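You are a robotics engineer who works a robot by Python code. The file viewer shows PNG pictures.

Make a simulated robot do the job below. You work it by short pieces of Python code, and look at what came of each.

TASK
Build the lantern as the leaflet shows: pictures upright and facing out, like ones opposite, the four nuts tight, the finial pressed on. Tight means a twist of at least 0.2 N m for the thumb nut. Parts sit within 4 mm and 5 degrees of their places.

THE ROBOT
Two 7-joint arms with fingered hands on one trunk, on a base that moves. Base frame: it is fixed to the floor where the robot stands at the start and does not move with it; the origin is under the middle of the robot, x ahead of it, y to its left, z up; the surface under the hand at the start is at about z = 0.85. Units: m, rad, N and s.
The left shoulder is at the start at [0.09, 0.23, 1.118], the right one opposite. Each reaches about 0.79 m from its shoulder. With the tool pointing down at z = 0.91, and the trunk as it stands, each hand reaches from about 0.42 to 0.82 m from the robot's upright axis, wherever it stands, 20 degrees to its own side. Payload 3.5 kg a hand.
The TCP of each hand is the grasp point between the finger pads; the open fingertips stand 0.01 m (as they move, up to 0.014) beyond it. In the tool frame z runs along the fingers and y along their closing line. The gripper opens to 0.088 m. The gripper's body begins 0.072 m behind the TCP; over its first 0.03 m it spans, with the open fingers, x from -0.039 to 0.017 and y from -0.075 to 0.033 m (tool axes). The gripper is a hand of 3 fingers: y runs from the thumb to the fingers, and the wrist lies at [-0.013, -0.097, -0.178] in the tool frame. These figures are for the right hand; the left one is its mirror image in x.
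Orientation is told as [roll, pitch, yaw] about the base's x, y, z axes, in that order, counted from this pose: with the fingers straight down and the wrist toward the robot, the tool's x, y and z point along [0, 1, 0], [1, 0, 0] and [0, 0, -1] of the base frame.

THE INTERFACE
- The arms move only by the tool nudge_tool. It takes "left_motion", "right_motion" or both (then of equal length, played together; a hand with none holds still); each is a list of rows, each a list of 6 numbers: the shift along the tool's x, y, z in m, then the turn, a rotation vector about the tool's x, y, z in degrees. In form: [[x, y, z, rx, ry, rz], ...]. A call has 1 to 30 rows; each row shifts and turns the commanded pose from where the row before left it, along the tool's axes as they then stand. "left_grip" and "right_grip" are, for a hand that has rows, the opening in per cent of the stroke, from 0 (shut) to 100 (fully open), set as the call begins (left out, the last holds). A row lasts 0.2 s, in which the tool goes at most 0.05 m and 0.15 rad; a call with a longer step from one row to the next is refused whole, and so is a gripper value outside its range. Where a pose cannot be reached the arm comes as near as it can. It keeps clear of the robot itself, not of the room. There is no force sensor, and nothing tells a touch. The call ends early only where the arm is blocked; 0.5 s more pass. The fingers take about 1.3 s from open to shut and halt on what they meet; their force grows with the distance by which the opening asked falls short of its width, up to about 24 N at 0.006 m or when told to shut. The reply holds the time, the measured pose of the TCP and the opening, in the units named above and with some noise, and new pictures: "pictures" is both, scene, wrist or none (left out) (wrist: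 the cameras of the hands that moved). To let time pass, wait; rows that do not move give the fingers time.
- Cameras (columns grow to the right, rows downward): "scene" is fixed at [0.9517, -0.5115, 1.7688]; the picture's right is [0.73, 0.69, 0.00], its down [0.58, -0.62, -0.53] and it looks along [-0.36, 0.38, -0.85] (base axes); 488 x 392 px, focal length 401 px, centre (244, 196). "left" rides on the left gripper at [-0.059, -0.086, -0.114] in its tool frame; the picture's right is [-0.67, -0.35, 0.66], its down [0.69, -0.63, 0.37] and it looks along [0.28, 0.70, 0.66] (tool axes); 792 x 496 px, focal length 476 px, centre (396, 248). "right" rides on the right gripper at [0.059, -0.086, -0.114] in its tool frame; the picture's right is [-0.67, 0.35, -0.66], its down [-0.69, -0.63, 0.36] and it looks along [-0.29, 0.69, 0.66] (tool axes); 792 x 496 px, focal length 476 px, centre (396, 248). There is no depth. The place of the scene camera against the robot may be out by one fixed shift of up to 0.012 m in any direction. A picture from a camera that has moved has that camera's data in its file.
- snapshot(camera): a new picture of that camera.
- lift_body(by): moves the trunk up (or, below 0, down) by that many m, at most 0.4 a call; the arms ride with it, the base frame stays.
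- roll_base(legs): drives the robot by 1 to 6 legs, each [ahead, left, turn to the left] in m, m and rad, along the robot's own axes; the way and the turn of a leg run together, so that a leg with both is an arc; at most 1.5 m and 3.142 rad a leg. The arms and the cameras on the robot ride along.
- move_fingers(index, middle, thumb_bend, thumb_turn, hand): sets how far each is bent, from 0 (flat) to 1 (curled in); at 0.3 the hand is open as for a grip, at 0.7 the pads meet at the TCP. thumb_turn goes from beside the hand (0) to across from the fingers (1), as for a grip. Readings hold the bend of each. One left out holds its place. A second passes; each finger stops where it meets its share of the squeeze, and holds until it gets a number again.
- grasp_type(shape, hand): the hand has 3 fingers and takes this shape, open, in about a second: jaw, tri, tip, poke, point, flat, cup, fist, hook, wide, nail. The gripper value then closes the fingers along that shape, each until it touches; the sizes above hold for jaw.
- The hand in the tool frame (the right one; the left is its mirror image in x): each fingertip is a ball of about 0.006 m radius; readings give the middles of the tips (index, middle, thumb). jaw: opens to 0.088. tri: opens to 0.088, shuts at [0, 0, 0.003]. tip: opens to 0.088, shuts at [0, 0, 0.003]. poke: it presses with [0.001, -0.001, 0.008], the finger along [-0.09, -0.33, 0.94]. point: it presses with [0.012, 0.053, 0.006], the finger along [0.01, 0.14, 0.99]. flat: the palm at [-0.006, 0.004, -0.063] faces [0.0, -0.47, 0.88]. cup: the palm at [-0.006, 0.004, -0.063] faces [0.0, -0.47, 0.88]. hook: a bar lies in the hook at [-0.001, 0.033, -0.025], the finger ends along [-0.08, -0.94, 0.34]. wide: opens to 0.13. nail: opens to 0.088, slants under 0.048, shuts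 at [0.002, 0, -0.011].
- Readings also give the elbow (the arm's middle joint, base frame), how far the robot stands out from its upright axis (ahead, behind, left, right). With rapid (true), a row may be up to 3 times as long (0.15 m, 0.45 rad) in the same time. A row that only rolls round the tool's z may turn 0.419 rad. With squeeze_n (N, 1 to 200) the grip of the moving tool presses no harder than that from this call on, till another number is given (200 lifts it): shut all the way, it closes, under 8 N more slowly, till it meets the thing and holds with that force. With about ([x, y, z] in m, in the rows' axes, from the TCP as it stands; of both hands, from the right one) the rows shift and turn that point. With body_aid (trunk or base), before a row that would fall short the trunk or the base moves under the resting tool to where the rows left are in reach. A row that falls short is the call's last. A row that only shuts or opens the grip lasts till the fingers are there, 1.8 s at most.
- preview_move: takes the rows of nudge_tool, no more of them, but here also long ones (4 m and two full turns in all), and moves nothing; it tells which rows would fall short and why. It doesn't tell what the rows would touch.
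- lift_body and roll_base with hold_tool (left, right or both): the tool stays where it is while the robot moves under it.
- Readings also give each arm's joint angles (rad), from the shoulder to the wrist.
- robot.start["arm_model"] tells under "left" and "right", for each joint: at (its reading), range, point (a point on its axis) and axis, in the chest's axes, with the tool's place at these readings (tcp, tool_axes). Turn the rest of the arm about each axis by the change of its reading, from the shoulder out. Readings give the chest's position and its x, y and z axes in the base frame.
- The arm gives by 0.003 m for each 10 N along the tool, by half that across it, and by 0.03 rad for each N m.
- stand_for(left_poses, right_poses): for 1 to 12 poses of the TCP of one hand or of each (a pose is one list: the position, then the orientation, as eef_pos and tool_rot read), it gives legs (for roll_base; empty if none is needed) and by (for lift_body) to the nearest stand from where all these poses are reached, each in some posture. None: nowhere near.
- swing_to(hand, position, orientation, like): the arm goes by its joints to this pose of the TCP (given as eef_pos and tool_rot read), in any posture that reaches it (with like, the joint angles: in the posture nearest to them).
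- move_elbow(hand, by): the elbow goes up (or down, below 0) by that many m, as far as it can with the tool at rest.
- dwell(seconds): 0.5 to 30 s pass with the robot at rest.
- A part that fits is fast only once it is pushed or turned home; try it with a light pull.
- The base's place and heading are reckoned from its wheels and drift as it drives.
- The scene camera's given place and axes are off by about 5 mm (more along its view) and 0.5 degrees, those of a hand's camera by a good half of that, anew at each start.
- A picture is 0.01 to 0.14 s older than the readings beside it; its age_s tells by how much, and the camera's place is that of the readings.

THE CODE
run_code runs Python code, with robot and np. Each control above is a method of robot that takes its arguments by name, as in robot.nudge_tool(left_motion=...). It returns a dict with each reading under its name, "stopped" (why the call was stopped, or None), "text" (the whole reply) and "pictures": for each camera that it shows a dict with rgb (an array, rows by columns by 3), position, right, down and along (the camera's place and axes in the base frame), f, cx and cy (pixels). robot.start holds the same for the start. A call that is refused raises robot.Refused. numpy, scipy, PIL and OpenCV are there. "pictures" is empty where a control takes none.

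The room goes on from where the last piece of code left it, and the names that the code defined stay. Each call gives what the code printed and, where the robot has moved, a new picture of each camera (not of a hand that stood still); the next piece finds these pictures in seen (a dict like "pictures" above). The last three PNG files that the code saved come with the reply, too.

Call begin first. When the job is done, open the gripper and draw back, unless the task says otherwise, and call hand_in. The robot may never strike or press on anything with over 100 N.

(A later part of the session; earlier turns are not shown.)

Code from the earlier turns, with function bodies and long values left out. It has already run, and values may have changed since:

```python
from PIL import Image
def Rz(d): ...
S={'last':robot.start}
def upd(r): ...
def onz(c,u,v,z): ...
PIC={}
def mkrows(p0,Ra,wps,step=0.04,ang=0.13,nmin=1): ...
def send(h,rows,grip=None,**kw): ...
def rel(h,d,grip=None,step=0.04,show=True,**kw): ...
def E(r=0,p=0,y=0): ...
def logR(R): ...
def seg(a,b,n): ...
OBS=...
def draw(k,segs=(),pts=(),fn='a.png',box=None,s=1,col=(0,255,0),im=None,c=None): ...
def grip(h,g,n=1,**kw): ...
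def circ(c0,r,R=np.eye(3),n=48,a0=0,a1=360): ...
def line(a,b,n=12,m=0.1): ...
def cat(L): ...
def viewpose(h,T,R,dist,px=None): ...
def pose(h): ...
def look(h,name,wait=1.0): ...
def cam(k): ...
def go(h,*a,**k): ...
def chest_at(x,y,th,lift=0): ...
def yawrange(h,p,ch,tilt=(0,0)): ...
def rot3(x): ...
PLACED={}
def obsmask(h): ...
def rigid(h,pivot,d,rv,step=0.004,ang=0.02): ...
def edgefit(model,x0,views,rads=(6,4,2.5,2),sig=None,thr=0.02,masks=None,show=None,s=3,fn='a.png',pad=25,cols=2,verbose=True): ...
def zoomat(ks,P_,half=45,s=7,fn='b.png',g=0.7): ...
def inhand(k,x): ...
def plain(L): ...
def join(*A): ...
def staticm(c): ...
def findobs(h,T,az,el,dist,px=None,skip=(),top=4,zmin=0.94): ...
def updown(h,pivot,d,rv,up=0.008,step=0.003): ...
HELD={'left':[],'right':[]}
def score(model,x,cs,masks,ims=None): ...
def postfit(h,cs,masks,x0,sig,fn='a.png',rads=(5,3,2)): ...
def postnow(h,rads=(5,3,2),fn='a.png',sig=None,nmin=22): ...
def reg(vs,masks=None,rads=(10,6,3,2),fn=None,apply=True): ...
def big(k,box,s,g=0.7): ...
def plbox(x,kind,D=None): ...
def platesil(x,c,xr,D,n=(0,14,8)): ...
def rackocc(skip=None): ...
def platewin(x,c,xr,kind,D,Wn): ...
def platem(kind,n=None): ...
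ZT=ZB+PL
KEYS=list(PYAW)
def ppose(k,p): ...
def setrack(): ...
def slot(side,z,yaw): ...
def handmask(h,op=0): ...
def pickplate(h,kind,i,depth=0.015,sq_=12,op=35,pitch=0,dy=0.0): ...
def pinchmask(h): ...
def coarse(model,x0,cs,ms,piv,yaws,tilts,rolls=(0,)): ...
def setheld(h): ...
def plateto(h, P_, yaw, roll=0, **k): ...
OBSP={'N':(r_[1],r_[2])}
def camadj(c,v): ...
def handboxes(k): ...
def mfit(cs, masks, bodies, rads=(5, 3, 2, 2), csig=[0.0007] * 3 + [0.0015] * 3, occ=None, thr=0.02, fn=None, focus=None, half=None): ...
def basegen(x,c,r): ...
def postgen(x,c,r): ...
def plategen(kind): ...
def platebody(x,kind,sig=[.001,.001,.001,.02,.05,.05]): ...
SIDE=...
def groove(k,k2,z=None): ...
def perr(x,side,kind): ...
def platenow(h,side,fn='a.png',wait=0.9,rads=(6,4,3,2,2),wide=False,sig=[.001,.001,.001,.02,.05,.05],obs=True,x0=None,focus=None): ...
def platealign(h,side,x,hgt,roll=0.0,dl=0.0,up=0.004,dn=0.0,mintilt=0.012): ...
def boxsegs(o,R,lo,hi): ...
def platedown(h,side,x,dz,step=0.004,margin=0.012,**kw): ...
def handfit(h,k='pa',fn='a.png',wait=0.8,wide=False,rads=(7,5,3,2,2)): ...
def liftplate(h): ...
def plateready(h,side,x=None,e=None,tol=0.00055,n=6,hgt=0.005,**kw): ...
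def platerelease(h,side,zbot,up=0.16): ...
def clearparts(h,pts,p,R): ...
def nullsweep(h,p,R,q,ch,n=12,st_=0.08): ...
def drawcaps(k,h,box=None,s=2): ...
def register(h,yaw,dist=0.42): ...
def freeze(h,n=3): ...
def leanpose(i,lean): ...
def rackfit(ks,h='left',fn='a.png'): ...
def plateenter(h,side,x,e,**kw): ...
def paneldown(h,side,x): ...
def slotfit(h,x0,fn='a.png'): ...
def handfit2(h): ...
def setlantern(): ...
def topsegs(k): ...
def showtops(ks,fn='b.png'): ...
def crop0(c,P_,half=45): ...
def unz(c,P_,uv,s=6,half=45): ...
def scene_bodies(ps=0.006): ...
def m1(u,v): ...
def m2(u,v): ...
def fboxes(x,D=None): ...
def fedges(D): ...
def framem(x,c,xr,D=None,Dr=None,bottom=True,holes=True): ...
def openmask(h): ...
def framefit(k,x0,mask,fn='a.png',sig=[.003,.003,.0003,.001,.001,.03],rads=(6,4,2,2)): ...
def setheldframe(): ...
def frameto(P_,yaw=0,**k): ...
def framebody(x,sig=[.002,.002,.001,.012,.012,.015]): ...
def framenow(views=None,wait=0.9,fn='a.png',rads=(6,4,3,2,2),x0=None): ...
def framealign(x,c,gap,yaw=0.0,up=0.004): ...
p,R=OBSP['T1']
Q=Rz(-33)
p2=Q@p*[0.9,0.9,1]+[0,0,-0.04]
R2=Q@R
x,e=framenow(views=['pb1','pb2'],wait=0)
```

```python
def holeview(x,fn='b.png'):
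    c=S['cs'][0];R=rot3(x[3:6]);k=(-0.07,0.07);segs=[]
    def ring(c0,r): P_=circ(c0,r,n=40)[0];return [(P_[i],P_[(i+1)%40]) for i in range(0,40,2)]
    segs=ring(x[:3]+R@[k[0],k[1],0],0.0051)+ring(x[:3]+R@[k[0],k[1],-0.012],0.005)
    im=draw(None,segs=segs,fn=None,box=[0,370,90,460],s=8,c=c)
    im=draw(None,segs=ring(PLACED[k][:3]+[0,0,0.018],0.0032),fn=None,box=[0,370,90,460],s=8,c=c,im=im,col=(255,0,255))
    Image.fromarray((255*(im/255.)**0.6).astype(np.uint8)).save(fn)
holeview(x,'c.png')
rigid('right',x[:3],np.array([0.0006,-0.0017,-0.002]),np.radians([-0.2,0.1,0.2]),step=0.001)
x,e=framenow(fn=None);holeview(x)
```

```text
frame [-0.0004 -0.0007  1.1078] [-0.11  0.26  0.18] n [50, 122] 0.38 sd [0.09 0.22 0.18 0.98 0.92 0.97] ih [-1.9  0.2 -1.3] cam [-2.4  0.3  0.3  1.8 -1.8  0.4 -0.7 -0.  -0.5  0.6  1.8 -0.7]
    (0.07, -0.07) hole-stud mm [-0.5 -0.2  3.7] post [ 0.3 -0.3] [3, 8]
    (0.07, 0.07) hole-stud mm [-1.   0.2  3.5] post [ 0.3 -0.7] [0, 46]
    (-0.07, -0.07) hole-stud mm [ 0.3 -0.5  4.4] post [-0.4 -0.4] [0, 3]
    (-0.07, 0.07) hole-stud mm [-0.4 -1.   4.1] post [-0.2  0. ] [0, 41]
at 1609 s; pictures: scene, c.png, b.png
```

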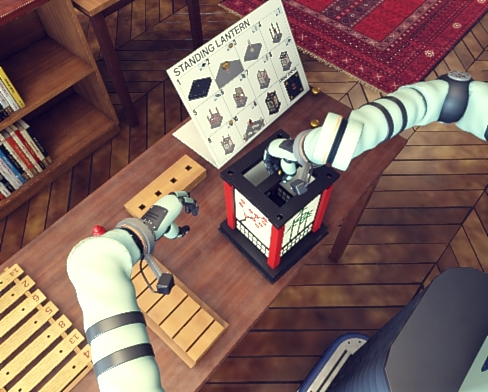

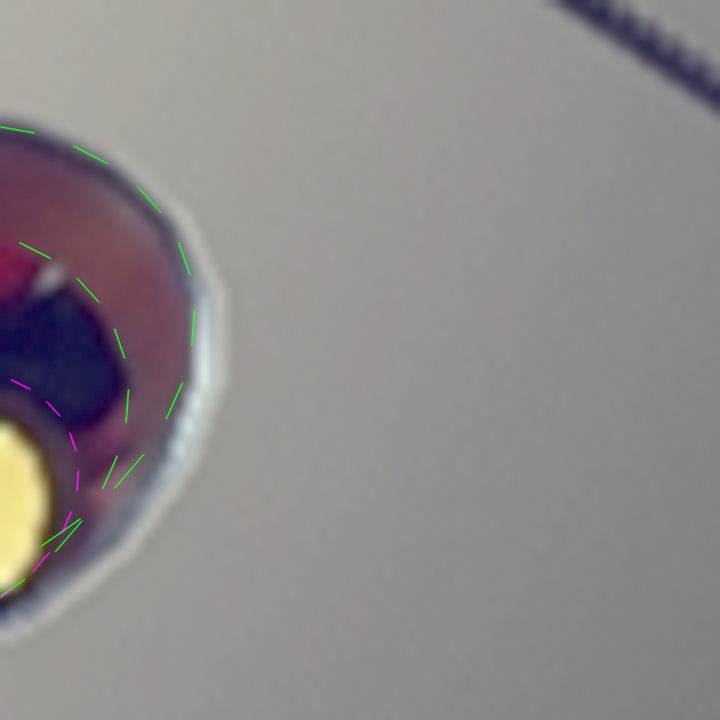

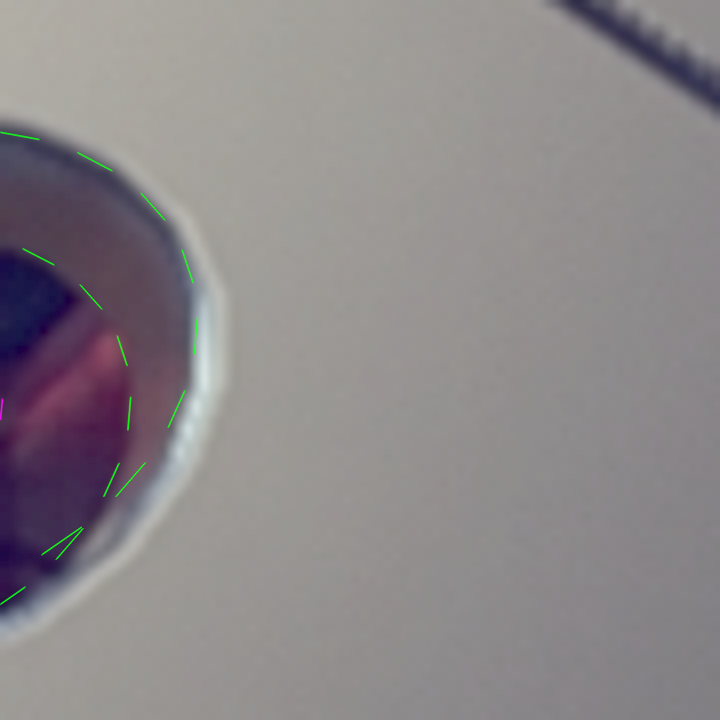

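```python
rigid('right',x[:3],np.array([0.0002,0.0007,-0.003]),np.radians([0.05,-0.1,-0.1]),step=0.001)
x,e=framenow(fn=None)
m=np.mean(list(e.values()),0)
rel('right',[-0.5*(m[0]+0.0003),-0.5*(m[1]-0.0003),-0.004],step=0.001);x,e=framenow();holeview(x)
```

```text
frame [-0.0004 -0.0008  1.1052] [-0.44  0.33 -0.84] n [51, 118] 0.37 sd [0.1  0.22 0.19 1.01 0.96 0.99] ih [-2.5  0.3 -1.3] cam [-2.6  0.5  0.7  1.4 -2.   0.5 -0.8  0.2 -0.3  0.2  2.3 -0. ]
    (0.07, -0.07) hole-stud mm [-1.8 -1.6  1.4] post [ 0.3 -0.3] [2, 6]
    (0.07, 0.07) hole-stud mm [ 0.3 -1.2  0.3] post [ 0.3 -0.7] [0, 44]
    (-0.07, -0.07) hole-stud mm [-1.   0.6  2.2] post [-0.4 -0.4] [0, 0]
    (-0.07, 0.07) hole-stud mm [0.8 0.1 1.1] post [-0.2  0. ] [0, 38]
right t 1612.3 p [0.0008 0.0029 1.0994] rpy [ 0.7 -0.1 -0.5] w 0.0161 q [ 1.2   0.54 -1.01  1.76  1.36 -2.06  2.09] stop None
   moved mm [-1.4  2.1 -4.2]
frame [-0.0007  0.0004  1.1011] [-0.03  0.28  0.69] n [47, 125] 0.38 sd [0.1  0.21 0.19 1.   0.98 1.03] ih [-1.9  0.1 -1.4] cam [-1.3 -0.3  0.6  1.4 -2.8  0.8 -0.8  0.2 -0.3  0.3  2.  -0.7]
    (0.07, -0.07) hole-stud mm [-0.3  1.5 -3.1] post [ 0.3 -0.3] [1, 4]
    (0.07, 0.07) hole-stud mm [-2.   2.  -3.1] post [ 0.3 -0.7] [0, 43]
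    (-0.07, -0.07) hole-stud mm [ 0.5 -0.  -2.4] post [-0.4 -0.4] [0, 0]
    (-0.07, 0.07) hole-stud mm [-1.4 -0.5 -2.5] post [-0.2  0. ] [0, 34]
at 1613 s; pictures: scene, right, a.png, b.png
```

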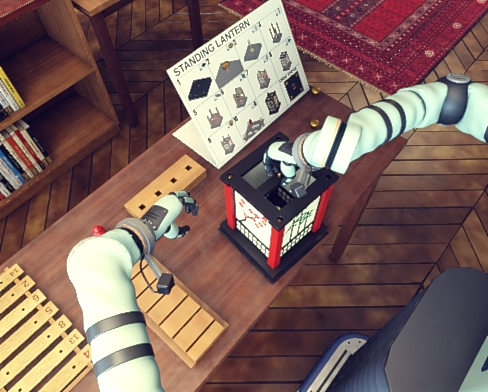

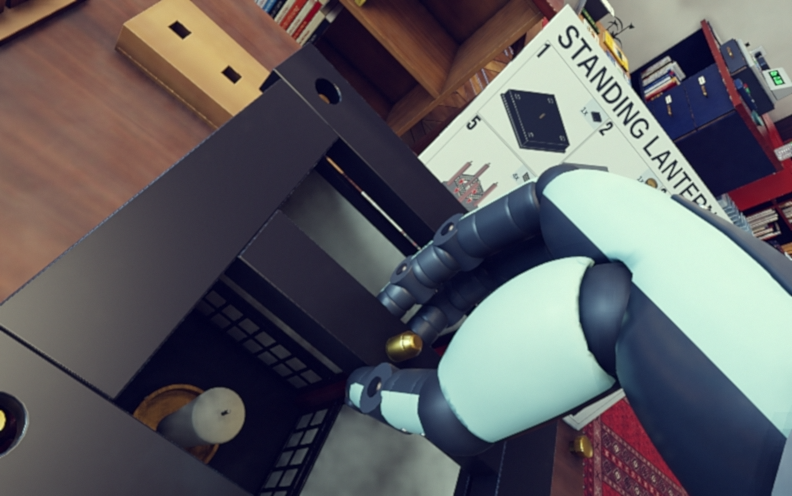

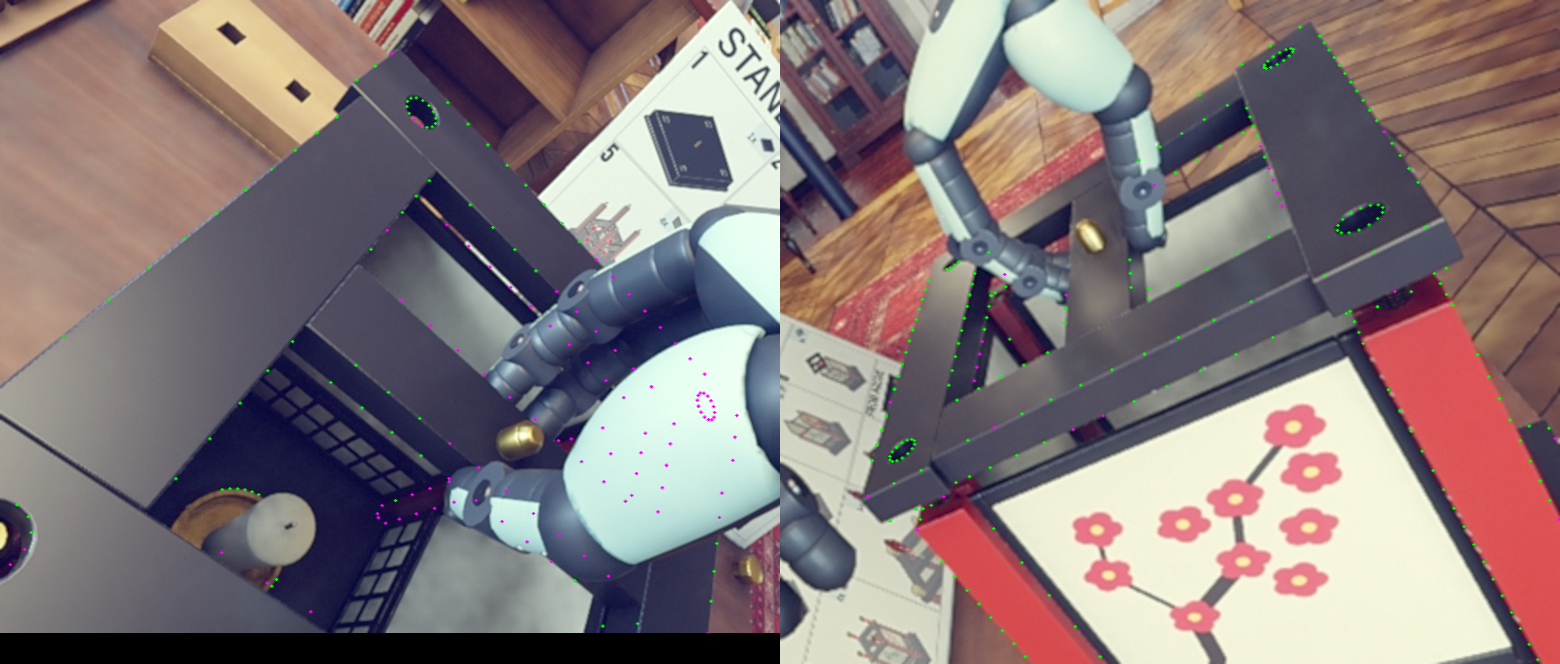

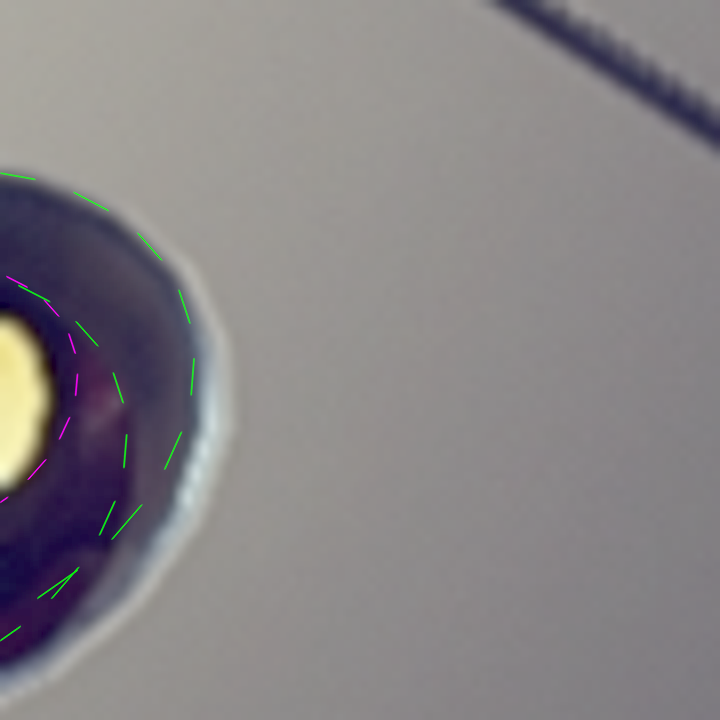

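```python
rigid('right',x[:3],np.array([0.0004,-0.0004,-0.007]),np.radians([0,-0.15,-0.3]),step=0.0015);x,e=framenow(fn=None)
gap=x[2]-0.012-ZT;print(gap)
assert gap<0.0105
rel('right',[0,0,-gap-0.0003],step=0.0015);x,e=framenow()
```

```text
frame [0.0015 0.0011 1.094 ] [0.23 0.16 0.17] n [47, 111] 0.4 sd [0.11 0.26 0.22 1.07 1.07 1.06] ih [-1.9  0.1 -1.4] cam [-0.9  1.6  0.5  0.7 -1.   0.7 -0.9 -0.4 -0.6  1.1  1.9  0.3]
    (0.07, -0.07) hole-stud mm [  1.4   1.7 -10.4] post [ 0.3 -0.3] [1, 2]
    (0.07, 0.07) hole-stud mm [ 1.   2.2 -9.8] post [ 0.3 -0.7] [0, 38]
    (-0.07, -0.07) hole-stud mm [  2.1   1.4 -10. ] post [-0.4 -0.4] [0, 0]
    (-0.07, 0.07) hole-stud mm [ 1.5  1.  -9.4] post [-0.2  0. ] [0, 26]
0.008117065738795892
right t 1616.8 p [0.0016 0.0016 1.0858] rpy [ 1.1 -0.3 -1. ] w 0.0164 q [ 1.18  0.53 -1.02  1.76  1.31 -2.04  2.08] stop None
   moved mm [-0.3  0.7 -6.8]
frame [-0.0001  0.0004  1.0879] [-0.35 -0.37  0.26] n [48, 118] 0.5 sd [0.1  0.14 0.22 1.08 1.14 1.07] ih [-1.9  0.1 -1.5] cam [-1.7  1.1  0.9  1.3 -1.9  1.7 -1.1  0.1 -0.4  0.3  2.1 -0.7]
    (0.07, -0.07) hole-stud mm [ -0.    1.  -15.1] post [ 0.3 -0.3] [1, 2]
    (0.07, 0.07) hole-stud mm [ -0.7   1.4 -15.9] post [ 0.3 -0.7] [2, 39]
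    (-0.07, -0.07) hole-stud mm [  0.7   0.4 -16. ] post [-0.4 -0.4] [0, 2]
    (-0.07, 0.07) hole-stud mm [ -0.1   0.  -16.8] post [-0.2  0. ] [0, 26]
at 1618 s; pictures: scene, right, a.png
```

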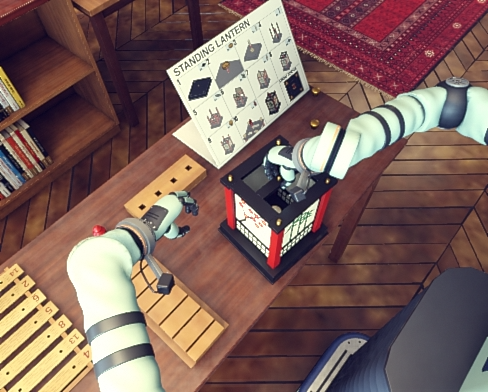

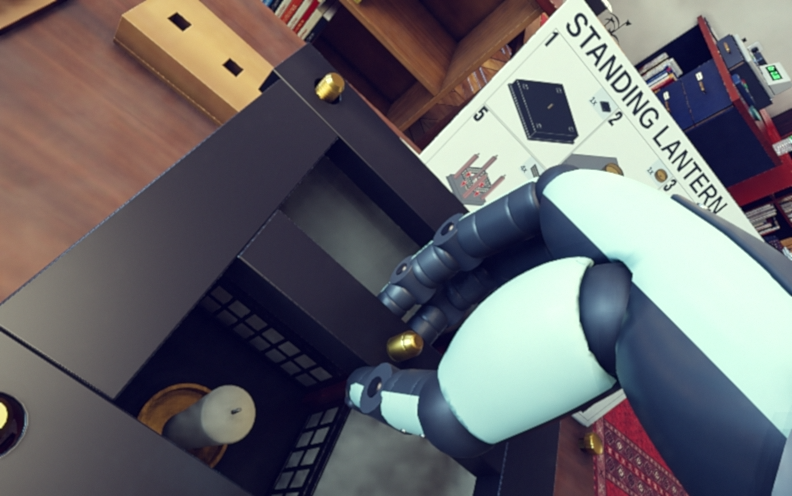

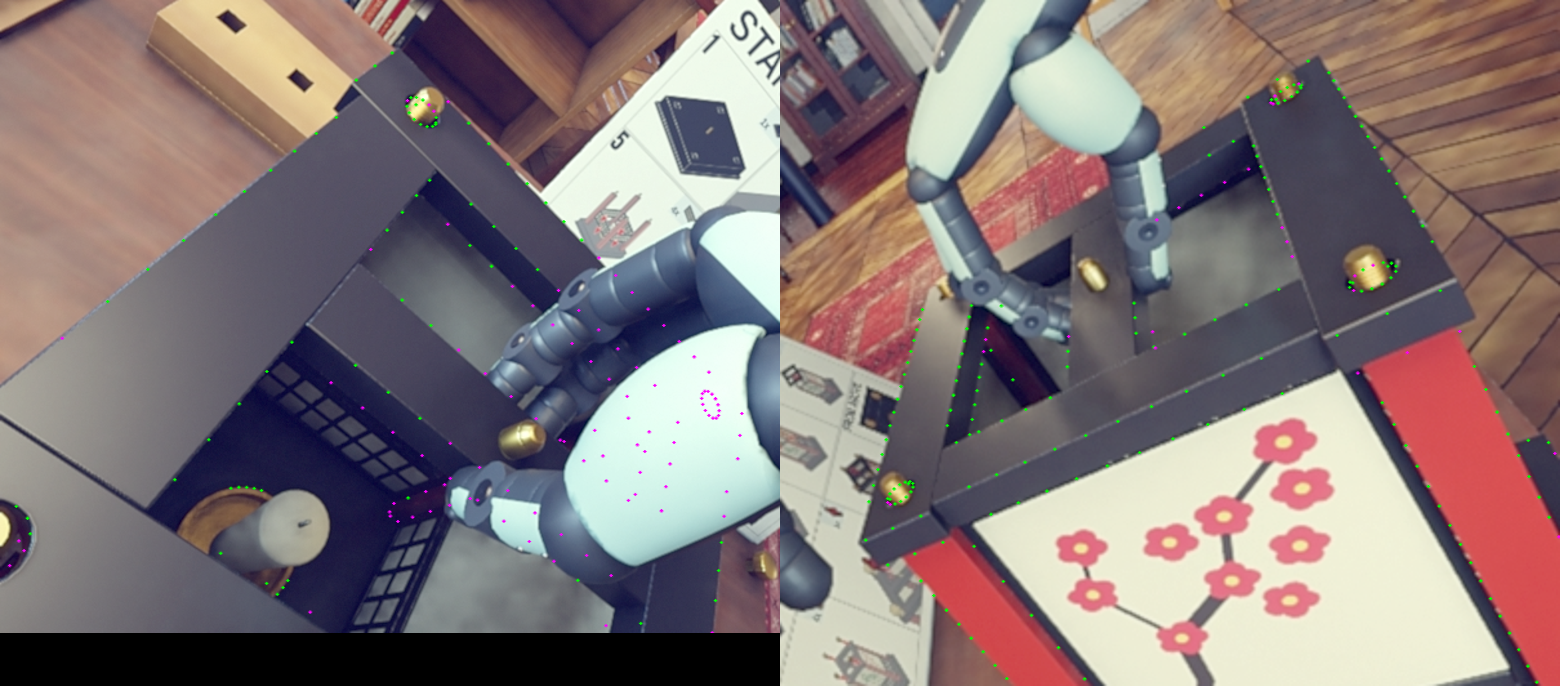

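```python
grip('right',45,n=3);HELD['right']=[]
rel('right',[0,0,0.02],step=0.005,show=False);rel('right',[0,0,0.07],step=0.02)
look('right','pa');look('left','pb',0)
B=scene_bodies(0.004)+[framebody(np.r_[0,0,1.0865,0,0,0])];B[-1]['gen']=lambda x,c,r:framem(x,c,x,holes=False)
mfit([cam('pa'),cam('pb')],[openmask('right'),obsmask('left')],B,rads=(5,3,2,2),occ=[[],handboxes('pa')],fn='a.png')
XFR=B[-1]['x'];print(XFR[:3],np.degrees(XFR[3:]),B[-1]['n'],S['cacc'])
```

```text
right t 1619.5 p [0.0016 0.0008 1.0832] rpy [ 1.3 -0.2 -0.9] w 0.04 q [ 1.17  0.53 -1.02  1.75  1.3  -2.03  2.08] stop None
right t 1621.9 p [0.0012 0.0026 1.1725] rpy [ 1.3 -0.2 -0.9] w 0.04 q [ 1.35  0.57 -0.96  1.77  1.58 -2.19  2.16] stop None
   moved mm [-0.4 -0.2 70.2]
[-0.0002  0.0006  1.0876] [-0.2364 -0.2995  0.4307] [51, 130] [-0.0015  0.0003  0.0009 -0.0005 -0.0004 -0.0007 -0.0005 -0.0005 -0.0003  0.0009  0.0016 -0.0003]
at 1623 s; pictures: scene, right, a.png
```

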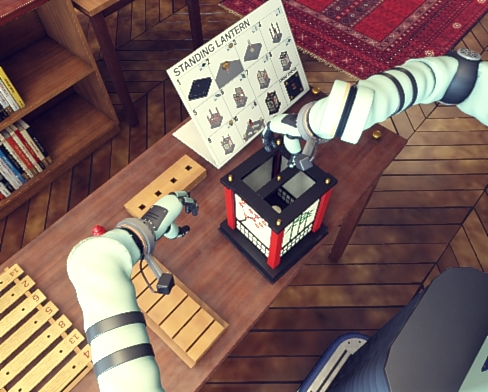

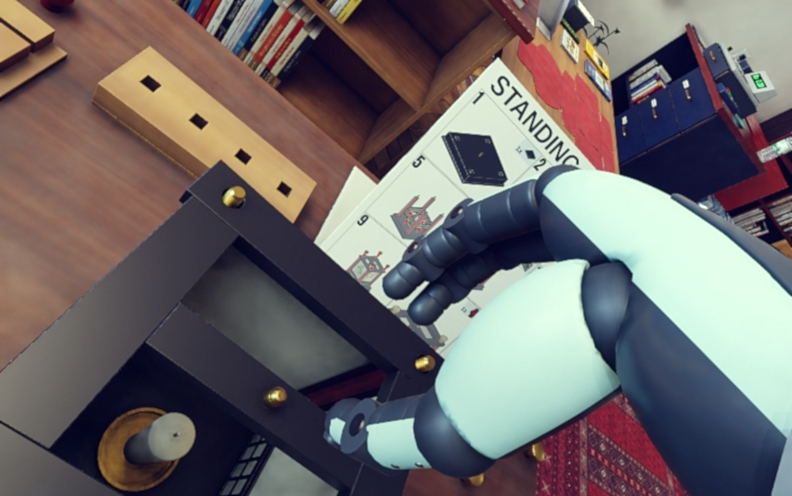

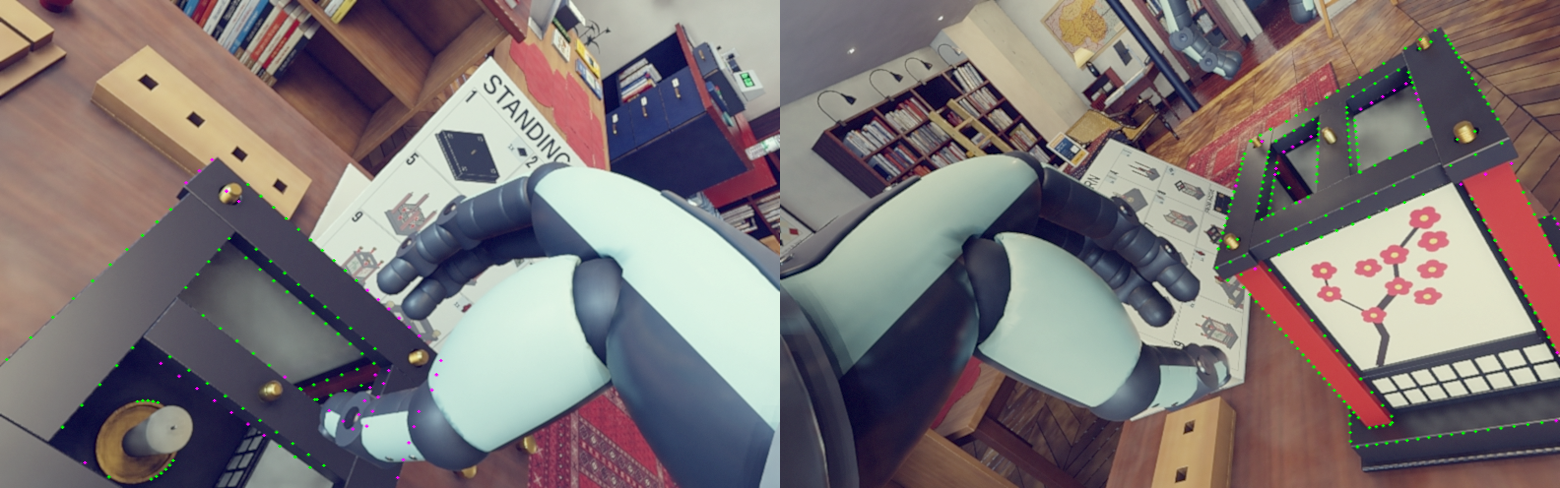

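```python
def setlantern():
    X=[seg([x,y,0.885],[x,y,1.095],15) for x,y in KEYS]
    for a,b in SIDE.values(): X+=[seg([*(np.array(a)*1.18),z],[*(np.array(b)*1.18),z],10) for z in (1.087,)]+[seg([*a,z],[*b,z],8) for z in (1.05,1.0,0.95)]
    X+=[seg([0,-0.06,1.087],[0,0.06,1.087],8),np.array([[0,0,1.097]])]
    for k in NUTS: X+=[np.array([[k[0]+a,k[1]+b,1.106] for a,b in ((0,0),(.012,0),(-.012,0),(0,.012),(0,-.012))])]
    OBS['lantern']=np.vstack(X)
NUTS=[];setlantern()
go('left',*OBSP['T1'],show=False)
go('right',[0,-0.25,1.17],E(0,0,0),show=False)
N1=np.array([0.018,-0.440,0.86])
R=E(0,0,10);p=viewpose('right',N1,R,0.19,(300,200));print(p)
go('right',[p[0],p[1],1.0],R,show=False);go('right',p,R,margin=0.01);look('right','n1')
R=E(0,0,70);p=viewpose('right',N1,R,0.22,(330,110));print(p)
go('right',p+[0,0,0.03],R,show=False);go('right',p,R,margin=0.01);look('right','n2')
zoomat(['n1','n2'],N1,half=55,s=7)
```

```text
[-0.0157 -0.4905  0.8859]
right t 1632.6 p [-0.0141 -0.4892  0.8876] rpy [-0.1 -0.3 10.4] w 0.04 q [ 0.07  1.04 -0.18  1.37  1.4  -0.83  0.03] stop None
   err mm [1.6 1.2 1.7] deg [-0.1 -0.3  0.4] clear (0.089, 'palm', 'table')
[ 0.0445 -0.5433  0.8809]
Traceback (most recent call last):
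  File "code249", line 14, in <module>
    go('right',p+[0,0,0.03],R,show=False);go('right',p,R,margin=0.01);look('right','n2')
    ~~^^^^^^^^^^^^^^^^^^^^^^^^^^^^^^^^^^^
  File "code56", line 21, in go
    setother(h);return _go(h,*a,**k)
                       ~~~^^^^^^^^^^
  File "code18", line 72, in go
    if 'every row is in reach' not in r['text']: raise Unsafe(r['text'].split('\n')[0])
                                                 ^^^^^^^^^^^^^^^^^^^^^^^^^^^^^^^^^^^^^^
Unsafe: right hand would fall short: row 1 (row 1: the arm is stretched; short by 0.027 m and 0.314 rad; the last pose is in reach with the trunk moved by -0.15 m; with body_aid the robot looks for a place from which the rows are in reach)
at 1634 s; pictures: scene, right, left
```

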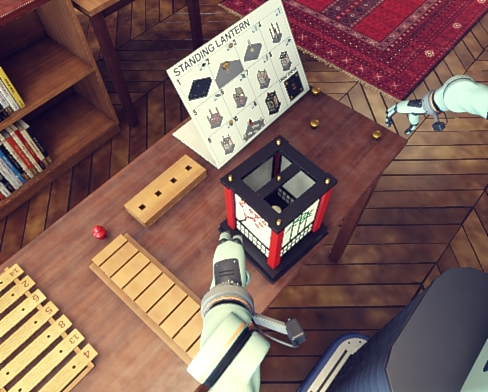

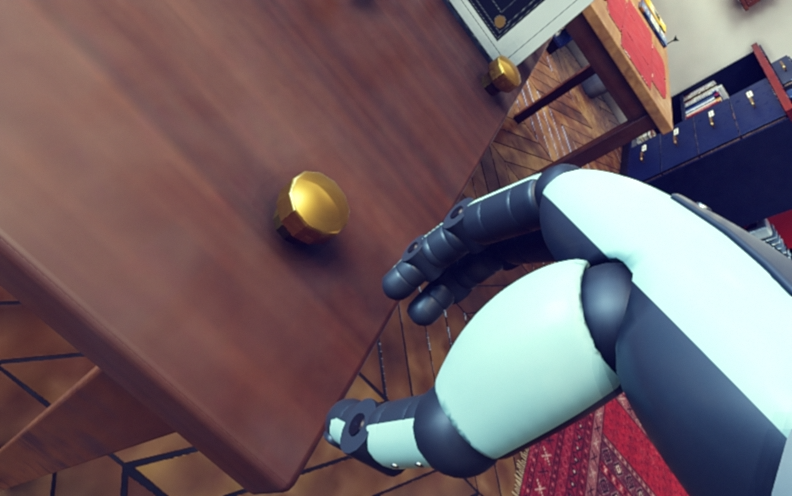

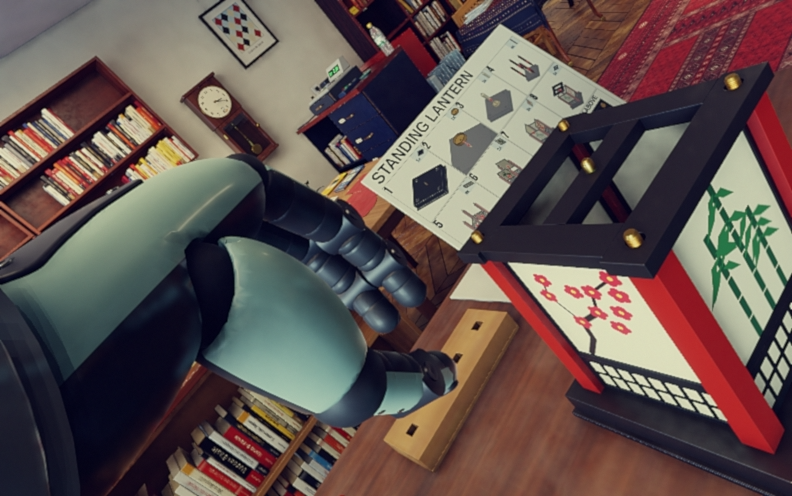

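```python
print(onz(cam('n1'),275,488,0.85))
go('right',[-0.12,-0.44,0.885],E(0,-15,-10),margin=0.01);look('right','n2')
zoomat(['n1','n2'],N1,half=55,s=7)
for k in ('n1','n2'): print(crop0(cam(k),N1,55),cam(k)['position'])
```

```text
[-0.0547 -0.5028  0.85  ]
right t 1635.4 p [-0.1202 -0.441   0.885 ] rpy [ -0.3 -14.7 -10.1] w 0.04 q [-0.43  0.61  0.13  1.96  0.48 -0.79  0.68] stop None
   err mm [-0.2 -1.   0. ] deg [-0.3  0.3 -0.2] clear (0.084, 'palm', 'table')
[249 158] [-0.1099 -0.4433  1.0009]
[315 117] [-0.2184 -0.3588  0.9727]
at 1636 s; pictures: scene, right, b.png
```

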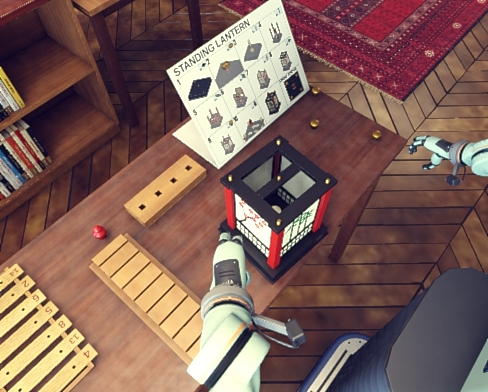

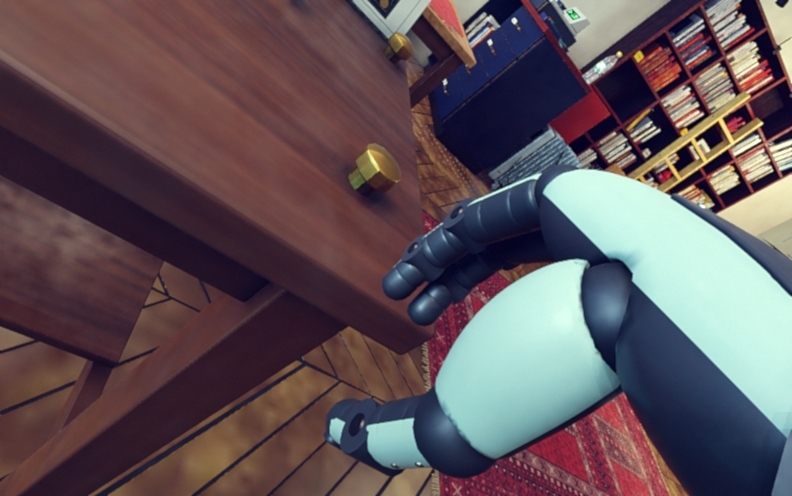

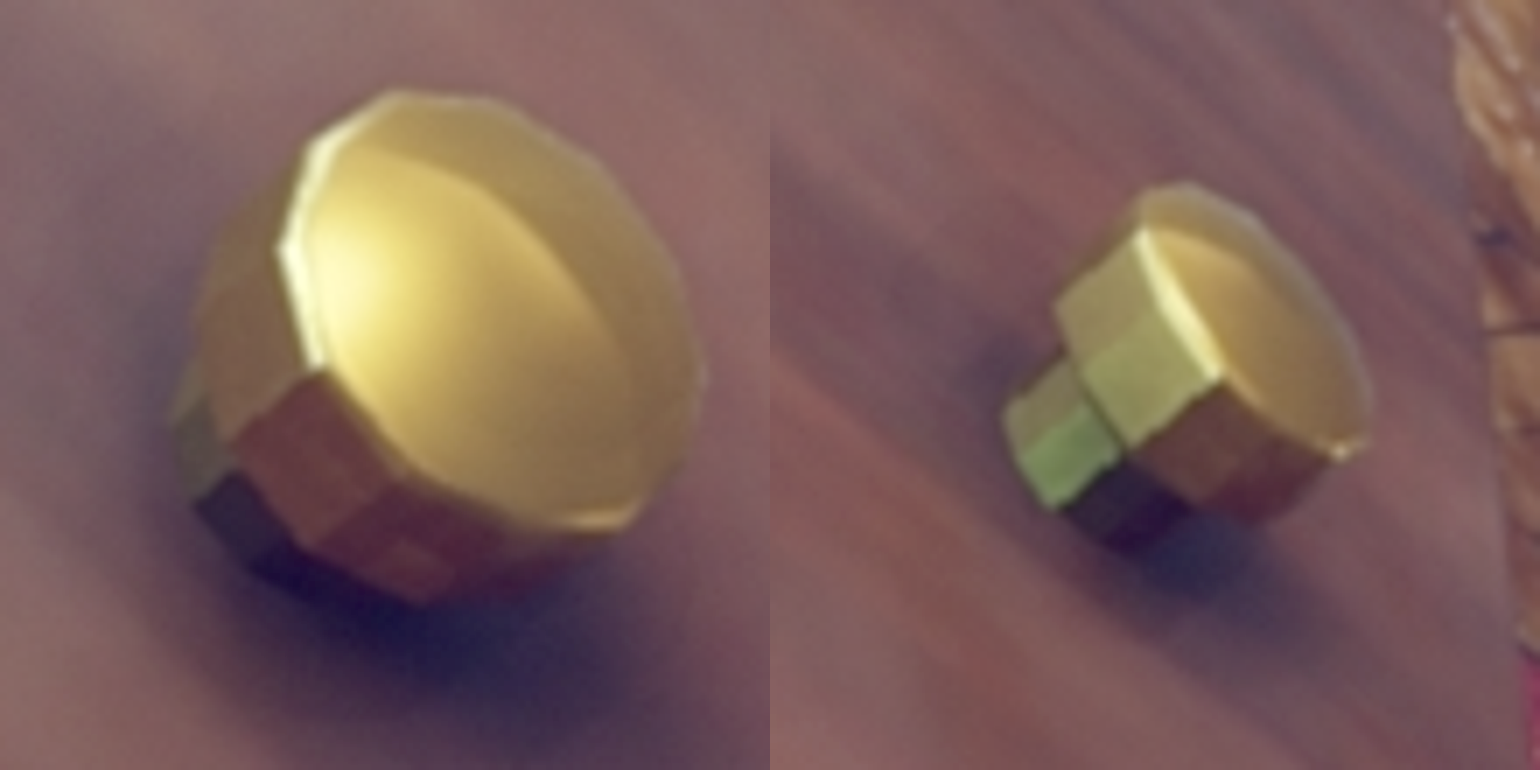

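```python
ND=np.array([0.013,0.010,0.008,0.020])  # head R (corners), head thickness, boss R, total height
def nuthid(Pt,c,x,D):
    # hidden by the head (as a slightly smaller cylinder)
    R=rot3(x[3:6]);p=(Pt-x[:3])@R;d=(c['position']-x[:3])@R-p;d/=np.linalg.norm(d,axis=1)[:,None]
    t=np.linspace(0.0005,0.04,60);Q=p[:,None]+d[:,None]*t[None,:,None]
    return ((np.hypot(Q[...,0],Q[...,1])<D[0]+0.0003)&(Q[...,2]<0)&(Q[...,2]>-D[1]-0.0003)).any(1)
def nutm(x,c,xr,D=None,Dr=None,boss=True,inner=False):
    D=ND if D is None else D;Dr=D if Dr is None else Dr
    def build(x,D):
        o=x[:3];R=rot3(x[3:6]);v=rot3(xr[3:6]).T@(c['position']-xr[:3]);a=np.radians(np.arange(13)*30);U=np.stack([np.cos(a),np.sin(a),0*a],1);N=U[:-1]+U[1:];N/=np.linalg.norm(N,axis=1)[:,None];H=[];Bo=[]
        for L,r,rr,z0,z1 in ((H,D[0],Dr[0],0,-D[1]),(Bo,D[2],Dr[2],-D[1],-D[3])):
            f=N@v>rr*0.966;P_=lambda i,z:o+R@(U[i]*r+[0,0,z])
            for i in range(12):
                if L is H and (v[2]>0 or f[i]): L.append(line(P_(i,z0),P_(i+1,z0),3,0.2))
                if f[i]: L.append(line(P_(i,z1),P_(i+1,z1),3 if L is H else 2,0.2))
                if f[i]!=f[i-1] or (inner and f[i] and f[i-1]): L.append(line(P_(i,z0),P_(i,z1),4,0.2))
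        return H,Bo
    H,Bo=build(x,D);A=[plain(H)]
    if boss:
        b=plain(Bo);k=~nuthid(cat(build(xr,Dr)[1])[0],c,xr,Dr);A.append(tuple(t[k] for t in b))
    return join(*A)
best=None
for ph in range(0,30,6):
    x0=np.r_[0.0179,-0.4403,0.870,0,0,np.radians(ph),ND]
    x=edgefit(lambda x,c,xr:nutm(x[:6],c,xr[:6],x[6:],xr[6:],inner=True),x0,['n1','n2'],rads=(5,3,2,2),sig=[.003]*3+[1e-4,1e-4,.1]+[.001]*4,masks=[None,None],fn=None)
    if best is None or S['res']/sum(S['n'])<best[0]: best=(S['res']/sum(S['n']),x)
x=edgefit(lambda x,c,xr:nutm(x[:6],c,xr[:6],x[6:],xr[6:],inner=True),best[1],['n1','n2'],rads=(3,2,2),sig=[.003]*3+[1e-4,1e-4,.1]+[.001]*4,masks=[None,None],s=7,pad=10)
```

```text
fit [ 0.0183 -0.4406  0.8707 -0.     -0.     -0.191   0.0136  0.01    0.0089  0.021 ] sd [0.15 0.06 0.13 0.1  0.1  8.32 0.06 0.13 0.14 0.2 ] n [67, 102] med res 0.38
fit [ 0.018  -0.4406  0.871  -0.     -0.      0.2817  0.0134  0.0102  0.0085  0.0214] sd [0.14 0.05 0.12 0.1  0.1  6.6  0.05 0.13 0.14 0.19] n [73, 96] med res 0.37
fit [ 0.0178 -0.4406  0.8711 -0.     -0.      0.2835  0.0134  0.0102  0.0087  0.0213] sd [0.14 0.05 0.12 0.1  0.1  6.63 0.05 0.13 0.13 0.2 ] n [73, 99] med res 0.37
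fit [ 0.0178 -0.4406  0.8711 -0.     -0.      0.2844  0.0134  0.0102  0.0086  0.0213] sd [0.14 0.05 0.12 0.1  0.1  6.66 0.05 0.13 0.13 0.2 ] n [73, 99] med res 0.38
fit [ 0.0178 -0.4406  0.8711 -0.     -0.      0.2854  0.0134  0.0102  0.0087  0.0213] sd [0.14 0.05 0.12 0.1  0.1  6.68 0.05 0.13 0.13 0.2 ] n [73, 99] med res 0.37
fit [ 0.0178 -0.4406  0.8712 -0.      0.      0.2844  0.0134  0.0103  0.0086  0.0214] sd [0.14 0.05 0.12 0.1  0.1  6.66 0.05 0.13 0.13 0.19] n [74, 96] med res 0.35
at 1636 s; pictures: a.png
```

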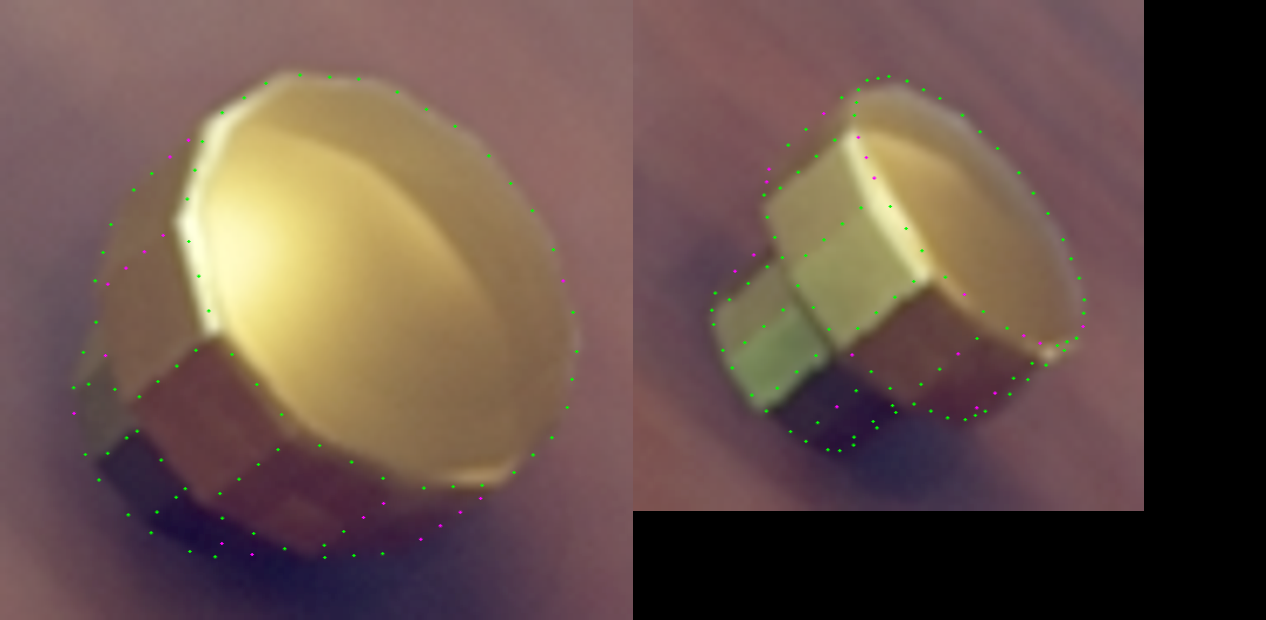

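```python
ND=np.array([0.0133,0.0100,0.0083,0.0205])
go('right',[-0.10,-0.40,1.0],E(0,0,0),show=False)
for (x,y,th) in [(-0.51,-0.02,7),(-0.45,-0.02,7),(-0.45,0.1,7),(-0.45,0.2,7),(-0.5,0.2,7),(-0.45,-0.12,7),(-0.55,0.1,7),(-0.42,0.1,-10),(-0.42,-0.15,20)]:
    ch=chest_at(x,y,th,0.2)
    print((x,y,th),[yawrange('right',[k[0],k[1],1.103],ch) for k in KEYS])
print(KEYS)
```

```text
(-0.51, -0.02, 7) [[-80, 120], [-50, 100], [-70, 160], [-60, 170]]
(-0.45, -0.02, 7) [[-80, 150], [-70, 130], [-10, 170], [-60, 180]]
(-0.45, 0.1, 7) [[-80, 140], [-80, 160], None, [-70, 170]]
(-0.45, 0.2, 7) [[-80, 120], [-80, 140], [20, 130], None]
(-0.5, 0.2, 7) [[-100, 130], [-90, 140], [-50, 130], [-40, 150]]
(-0.45, -0.12, 7) [[-70, 140], [-30, 100], [-60, 170], [-50, 170]]
(-0.55, 0.1, 7) [[-100, 100], [-70, 90], [-60, 140], [-80, 160]]
(-0.42, 0.1, -10) [[-90, 140], [-80, 130], [-30, 150], [-70, 160]]
(-0.42, -0.15, 20) [[-60, 170], [-50, 140], [-50, 190], [-40, 190]]
[(0.07, -0.07), (0.07, 0.07), (-0.07, -0.07), (-0.07, 0.07)]
at 1638 s; pictures: scene, right
```

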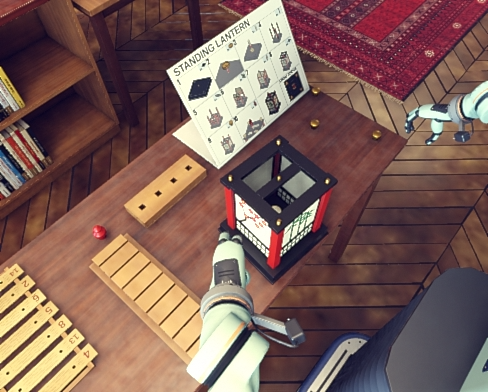

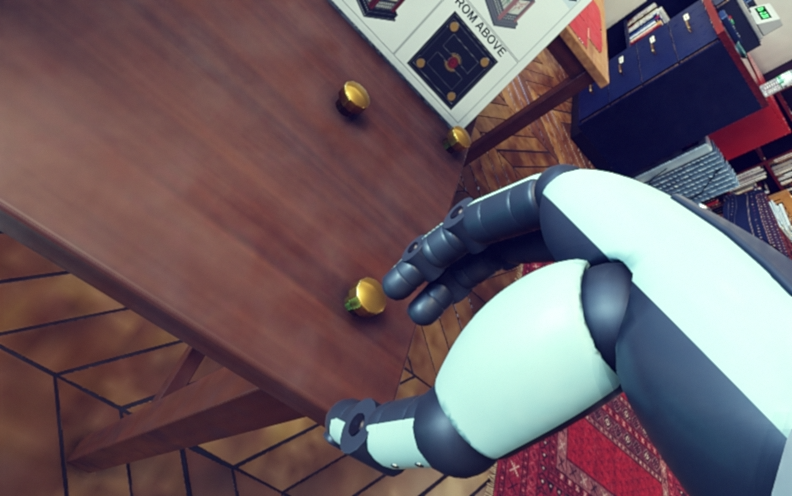

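```python
def nutfit(k,x0,mask,sig=[.003,.003,.0003,1e-4,1e-4,.1],fn='a.png',phases=(0,10,20),rads=(8,5,3,2,2),boss=True):
    best=None;ks=k if isinstance(k,list) else [k];ms=mask if isinstance(mask,list) else [mask]
    m=lambda x,c,xr:nutm(x,c,xr,inner=True,boss=boss)
    for ph in phases:
        x=x0.copy();x[5]+=np.radians(ph)
        x=edgefit(m,x,ks,rads=rads,sig=sig,masks=ms,fn=None,verbose=False);sc=(S['res']+0.15)/sum(S['n'])
        if best is None or sc<best[0]: best=(sc,x)
    return edgefit(m,best[1],ks,rads=(2,2),sig=sig,masks=ms,s=6,pad=15,fn=fn)
NT=np.array([-0.002,0.0004,-0.0025])   # nut top centre in the tool frame when gripped
def nutover(XN,yaw):
    R=E(0,0,yaw);G=XN[:3]-R@NT
    p,_=pose('right');go('right',[G[0],G[1],max(0.95,min(p[2],1.0))],R,grip=48,show=False)
    go('right',G+[0,0,0.035],R,step=0.015,margin=0.01,show=False);look('right','n1')
    x=nutfit('n1',XN,openmask('right'),fn=None);d=inhand('n1',x)[0]-NT;print('  offset',(d*1000).round(1))
    assert np.linalg.norm(d[:2])<0.012 and S['n'][0]>30
    p,R=pose('right');dw=R@d;send('right',mkrows(p,R,[(p+dw+[0,0,0.015],R),(p+dw,R)],0.005))
    look('right','n2');x=nutfit('n2',x,openmask('right'),phases=(0,));print('  in hand',(inhand('n2',x)[0]*1000).round(1));return x
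xn=nutover(np.r_[0.0178,-0.4406,0.8708,0,0,0.2844],0)
```

```text
fit [ 0.0175 -0.4397  0.8713 -0.     -0.      0.2779] sd [0.14 0.1  0.24 0.1  0.1  6.28] n [74] med res 0.19
  offset [ 2.3 -0.3 34.9]
fit [ 0.0172 -0.4394  0.8715 -0.      0.      0.282 ] sd [0.2  0.13 0.28 0.1  0.1  6.48] n [47] med res 0.22
  in hand [-2.2 -0.4 -2.5]
at 1646 s; pictures: scene, right, a.png
```

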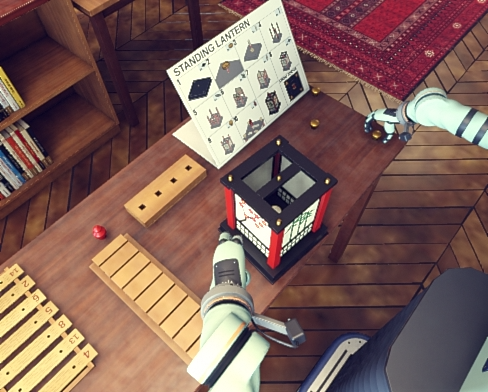

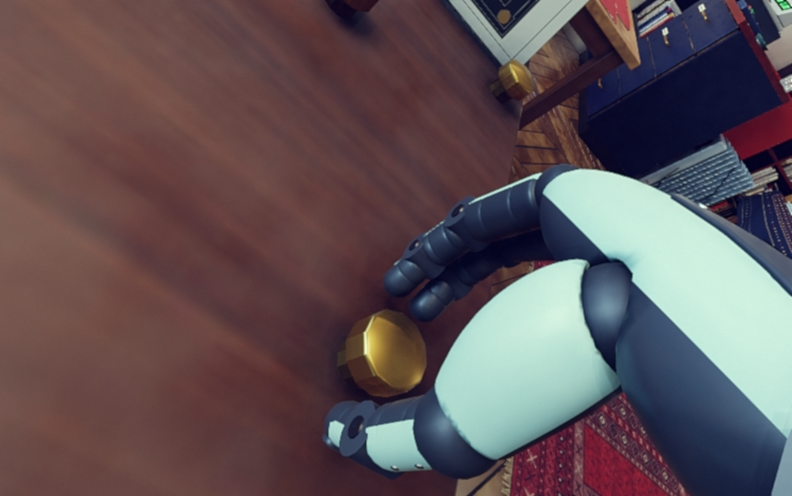

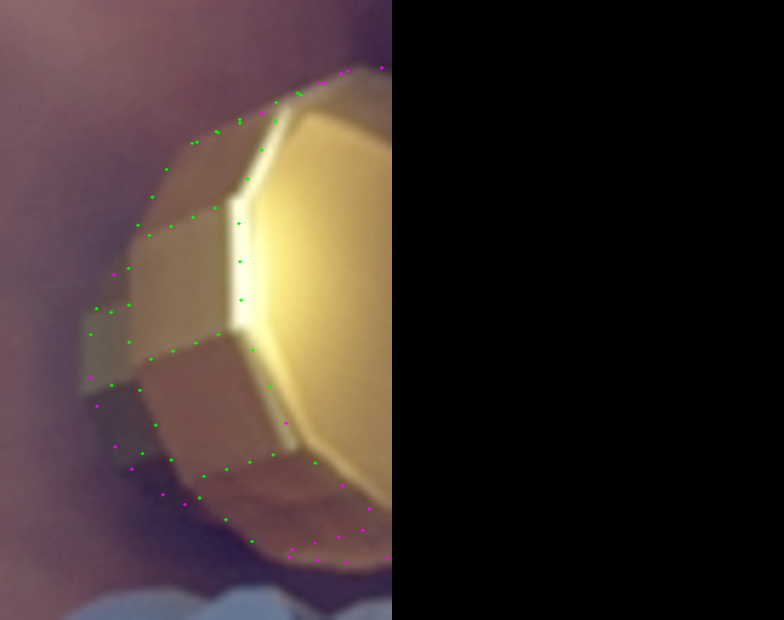

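```python
print(inhand('n2',xn))
grip('right',14,squeeze_n=200);upd(robot.dwell(seconds=0.6));print(S['last']['right_fingertips'])
rel('right',[0,0,0.03],step=0.006);look('right','n3');print(S['last']['right_fingertips'],{k:v for k,v in S['last'].items() if 'right' in k})
Image.fromarray(big('n3',[310,250,490,450],5)).save('a.png')
```

```text
(array([-0.0022, -0.0004, -0.0025]), array([[ 0.2806,  0.9598, -0.0055],
       [ 0.9598, -0.2805,  0.0055],
       [ 0.0037, -0.0068, -1.    ]]))
right t 1647.1 p [ 0.0177 -0.4374  0.8692] rpy [-0.3 -0.3 -0.1] w 0.0204 q [ 0.15  0.8  -0.1   1.4   0.98 -1.    0.42] stop None
[[0.0049, 0.0153, 0.0033], [-0.0095, 0.0166, 0.0031], [0.0004, -0.0151, 0.0029]]
right t 1649.0 p [ 0.0187 -0.4358  0.8984] rpy [-0.3 -0.3 -0.1] w 0.0199 q [ 0.15  0.84 -0.08  1.48  1.02 -1.09  0.49] stop None
   moved mm [ 1.   1.6 29.2]
[[0.0052, 0.0138, 0.0027], [-0.0095, 0.0166, 0.0031], [0.0004, -0.0151, 0.0029]] {'right_eef_pos': [0.6471, 0.2784, 0.8982], 'right_tool_rot': [-0.006, -0.005, 3.083], 'right_grip_width': 0.0199, 'right_shape': 'jaw', 'right_bend': [0.62, 0.6, 0.6, 1.0], 'right_fingertips': [[0.0052, 0.0138, 0.0027], [-0.0095, 0.0166, 0.0031], [0.0004, -0.0151, 0.0029]], 'right_joint angles': [0.148, 0.841, -0.08, 1.482, 1.018, -1.087, 0.487], 'right_elbow': [1.0355, 0.2875, 1.0968]}
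at 1650 s; pictures: scene, right, a.png
```

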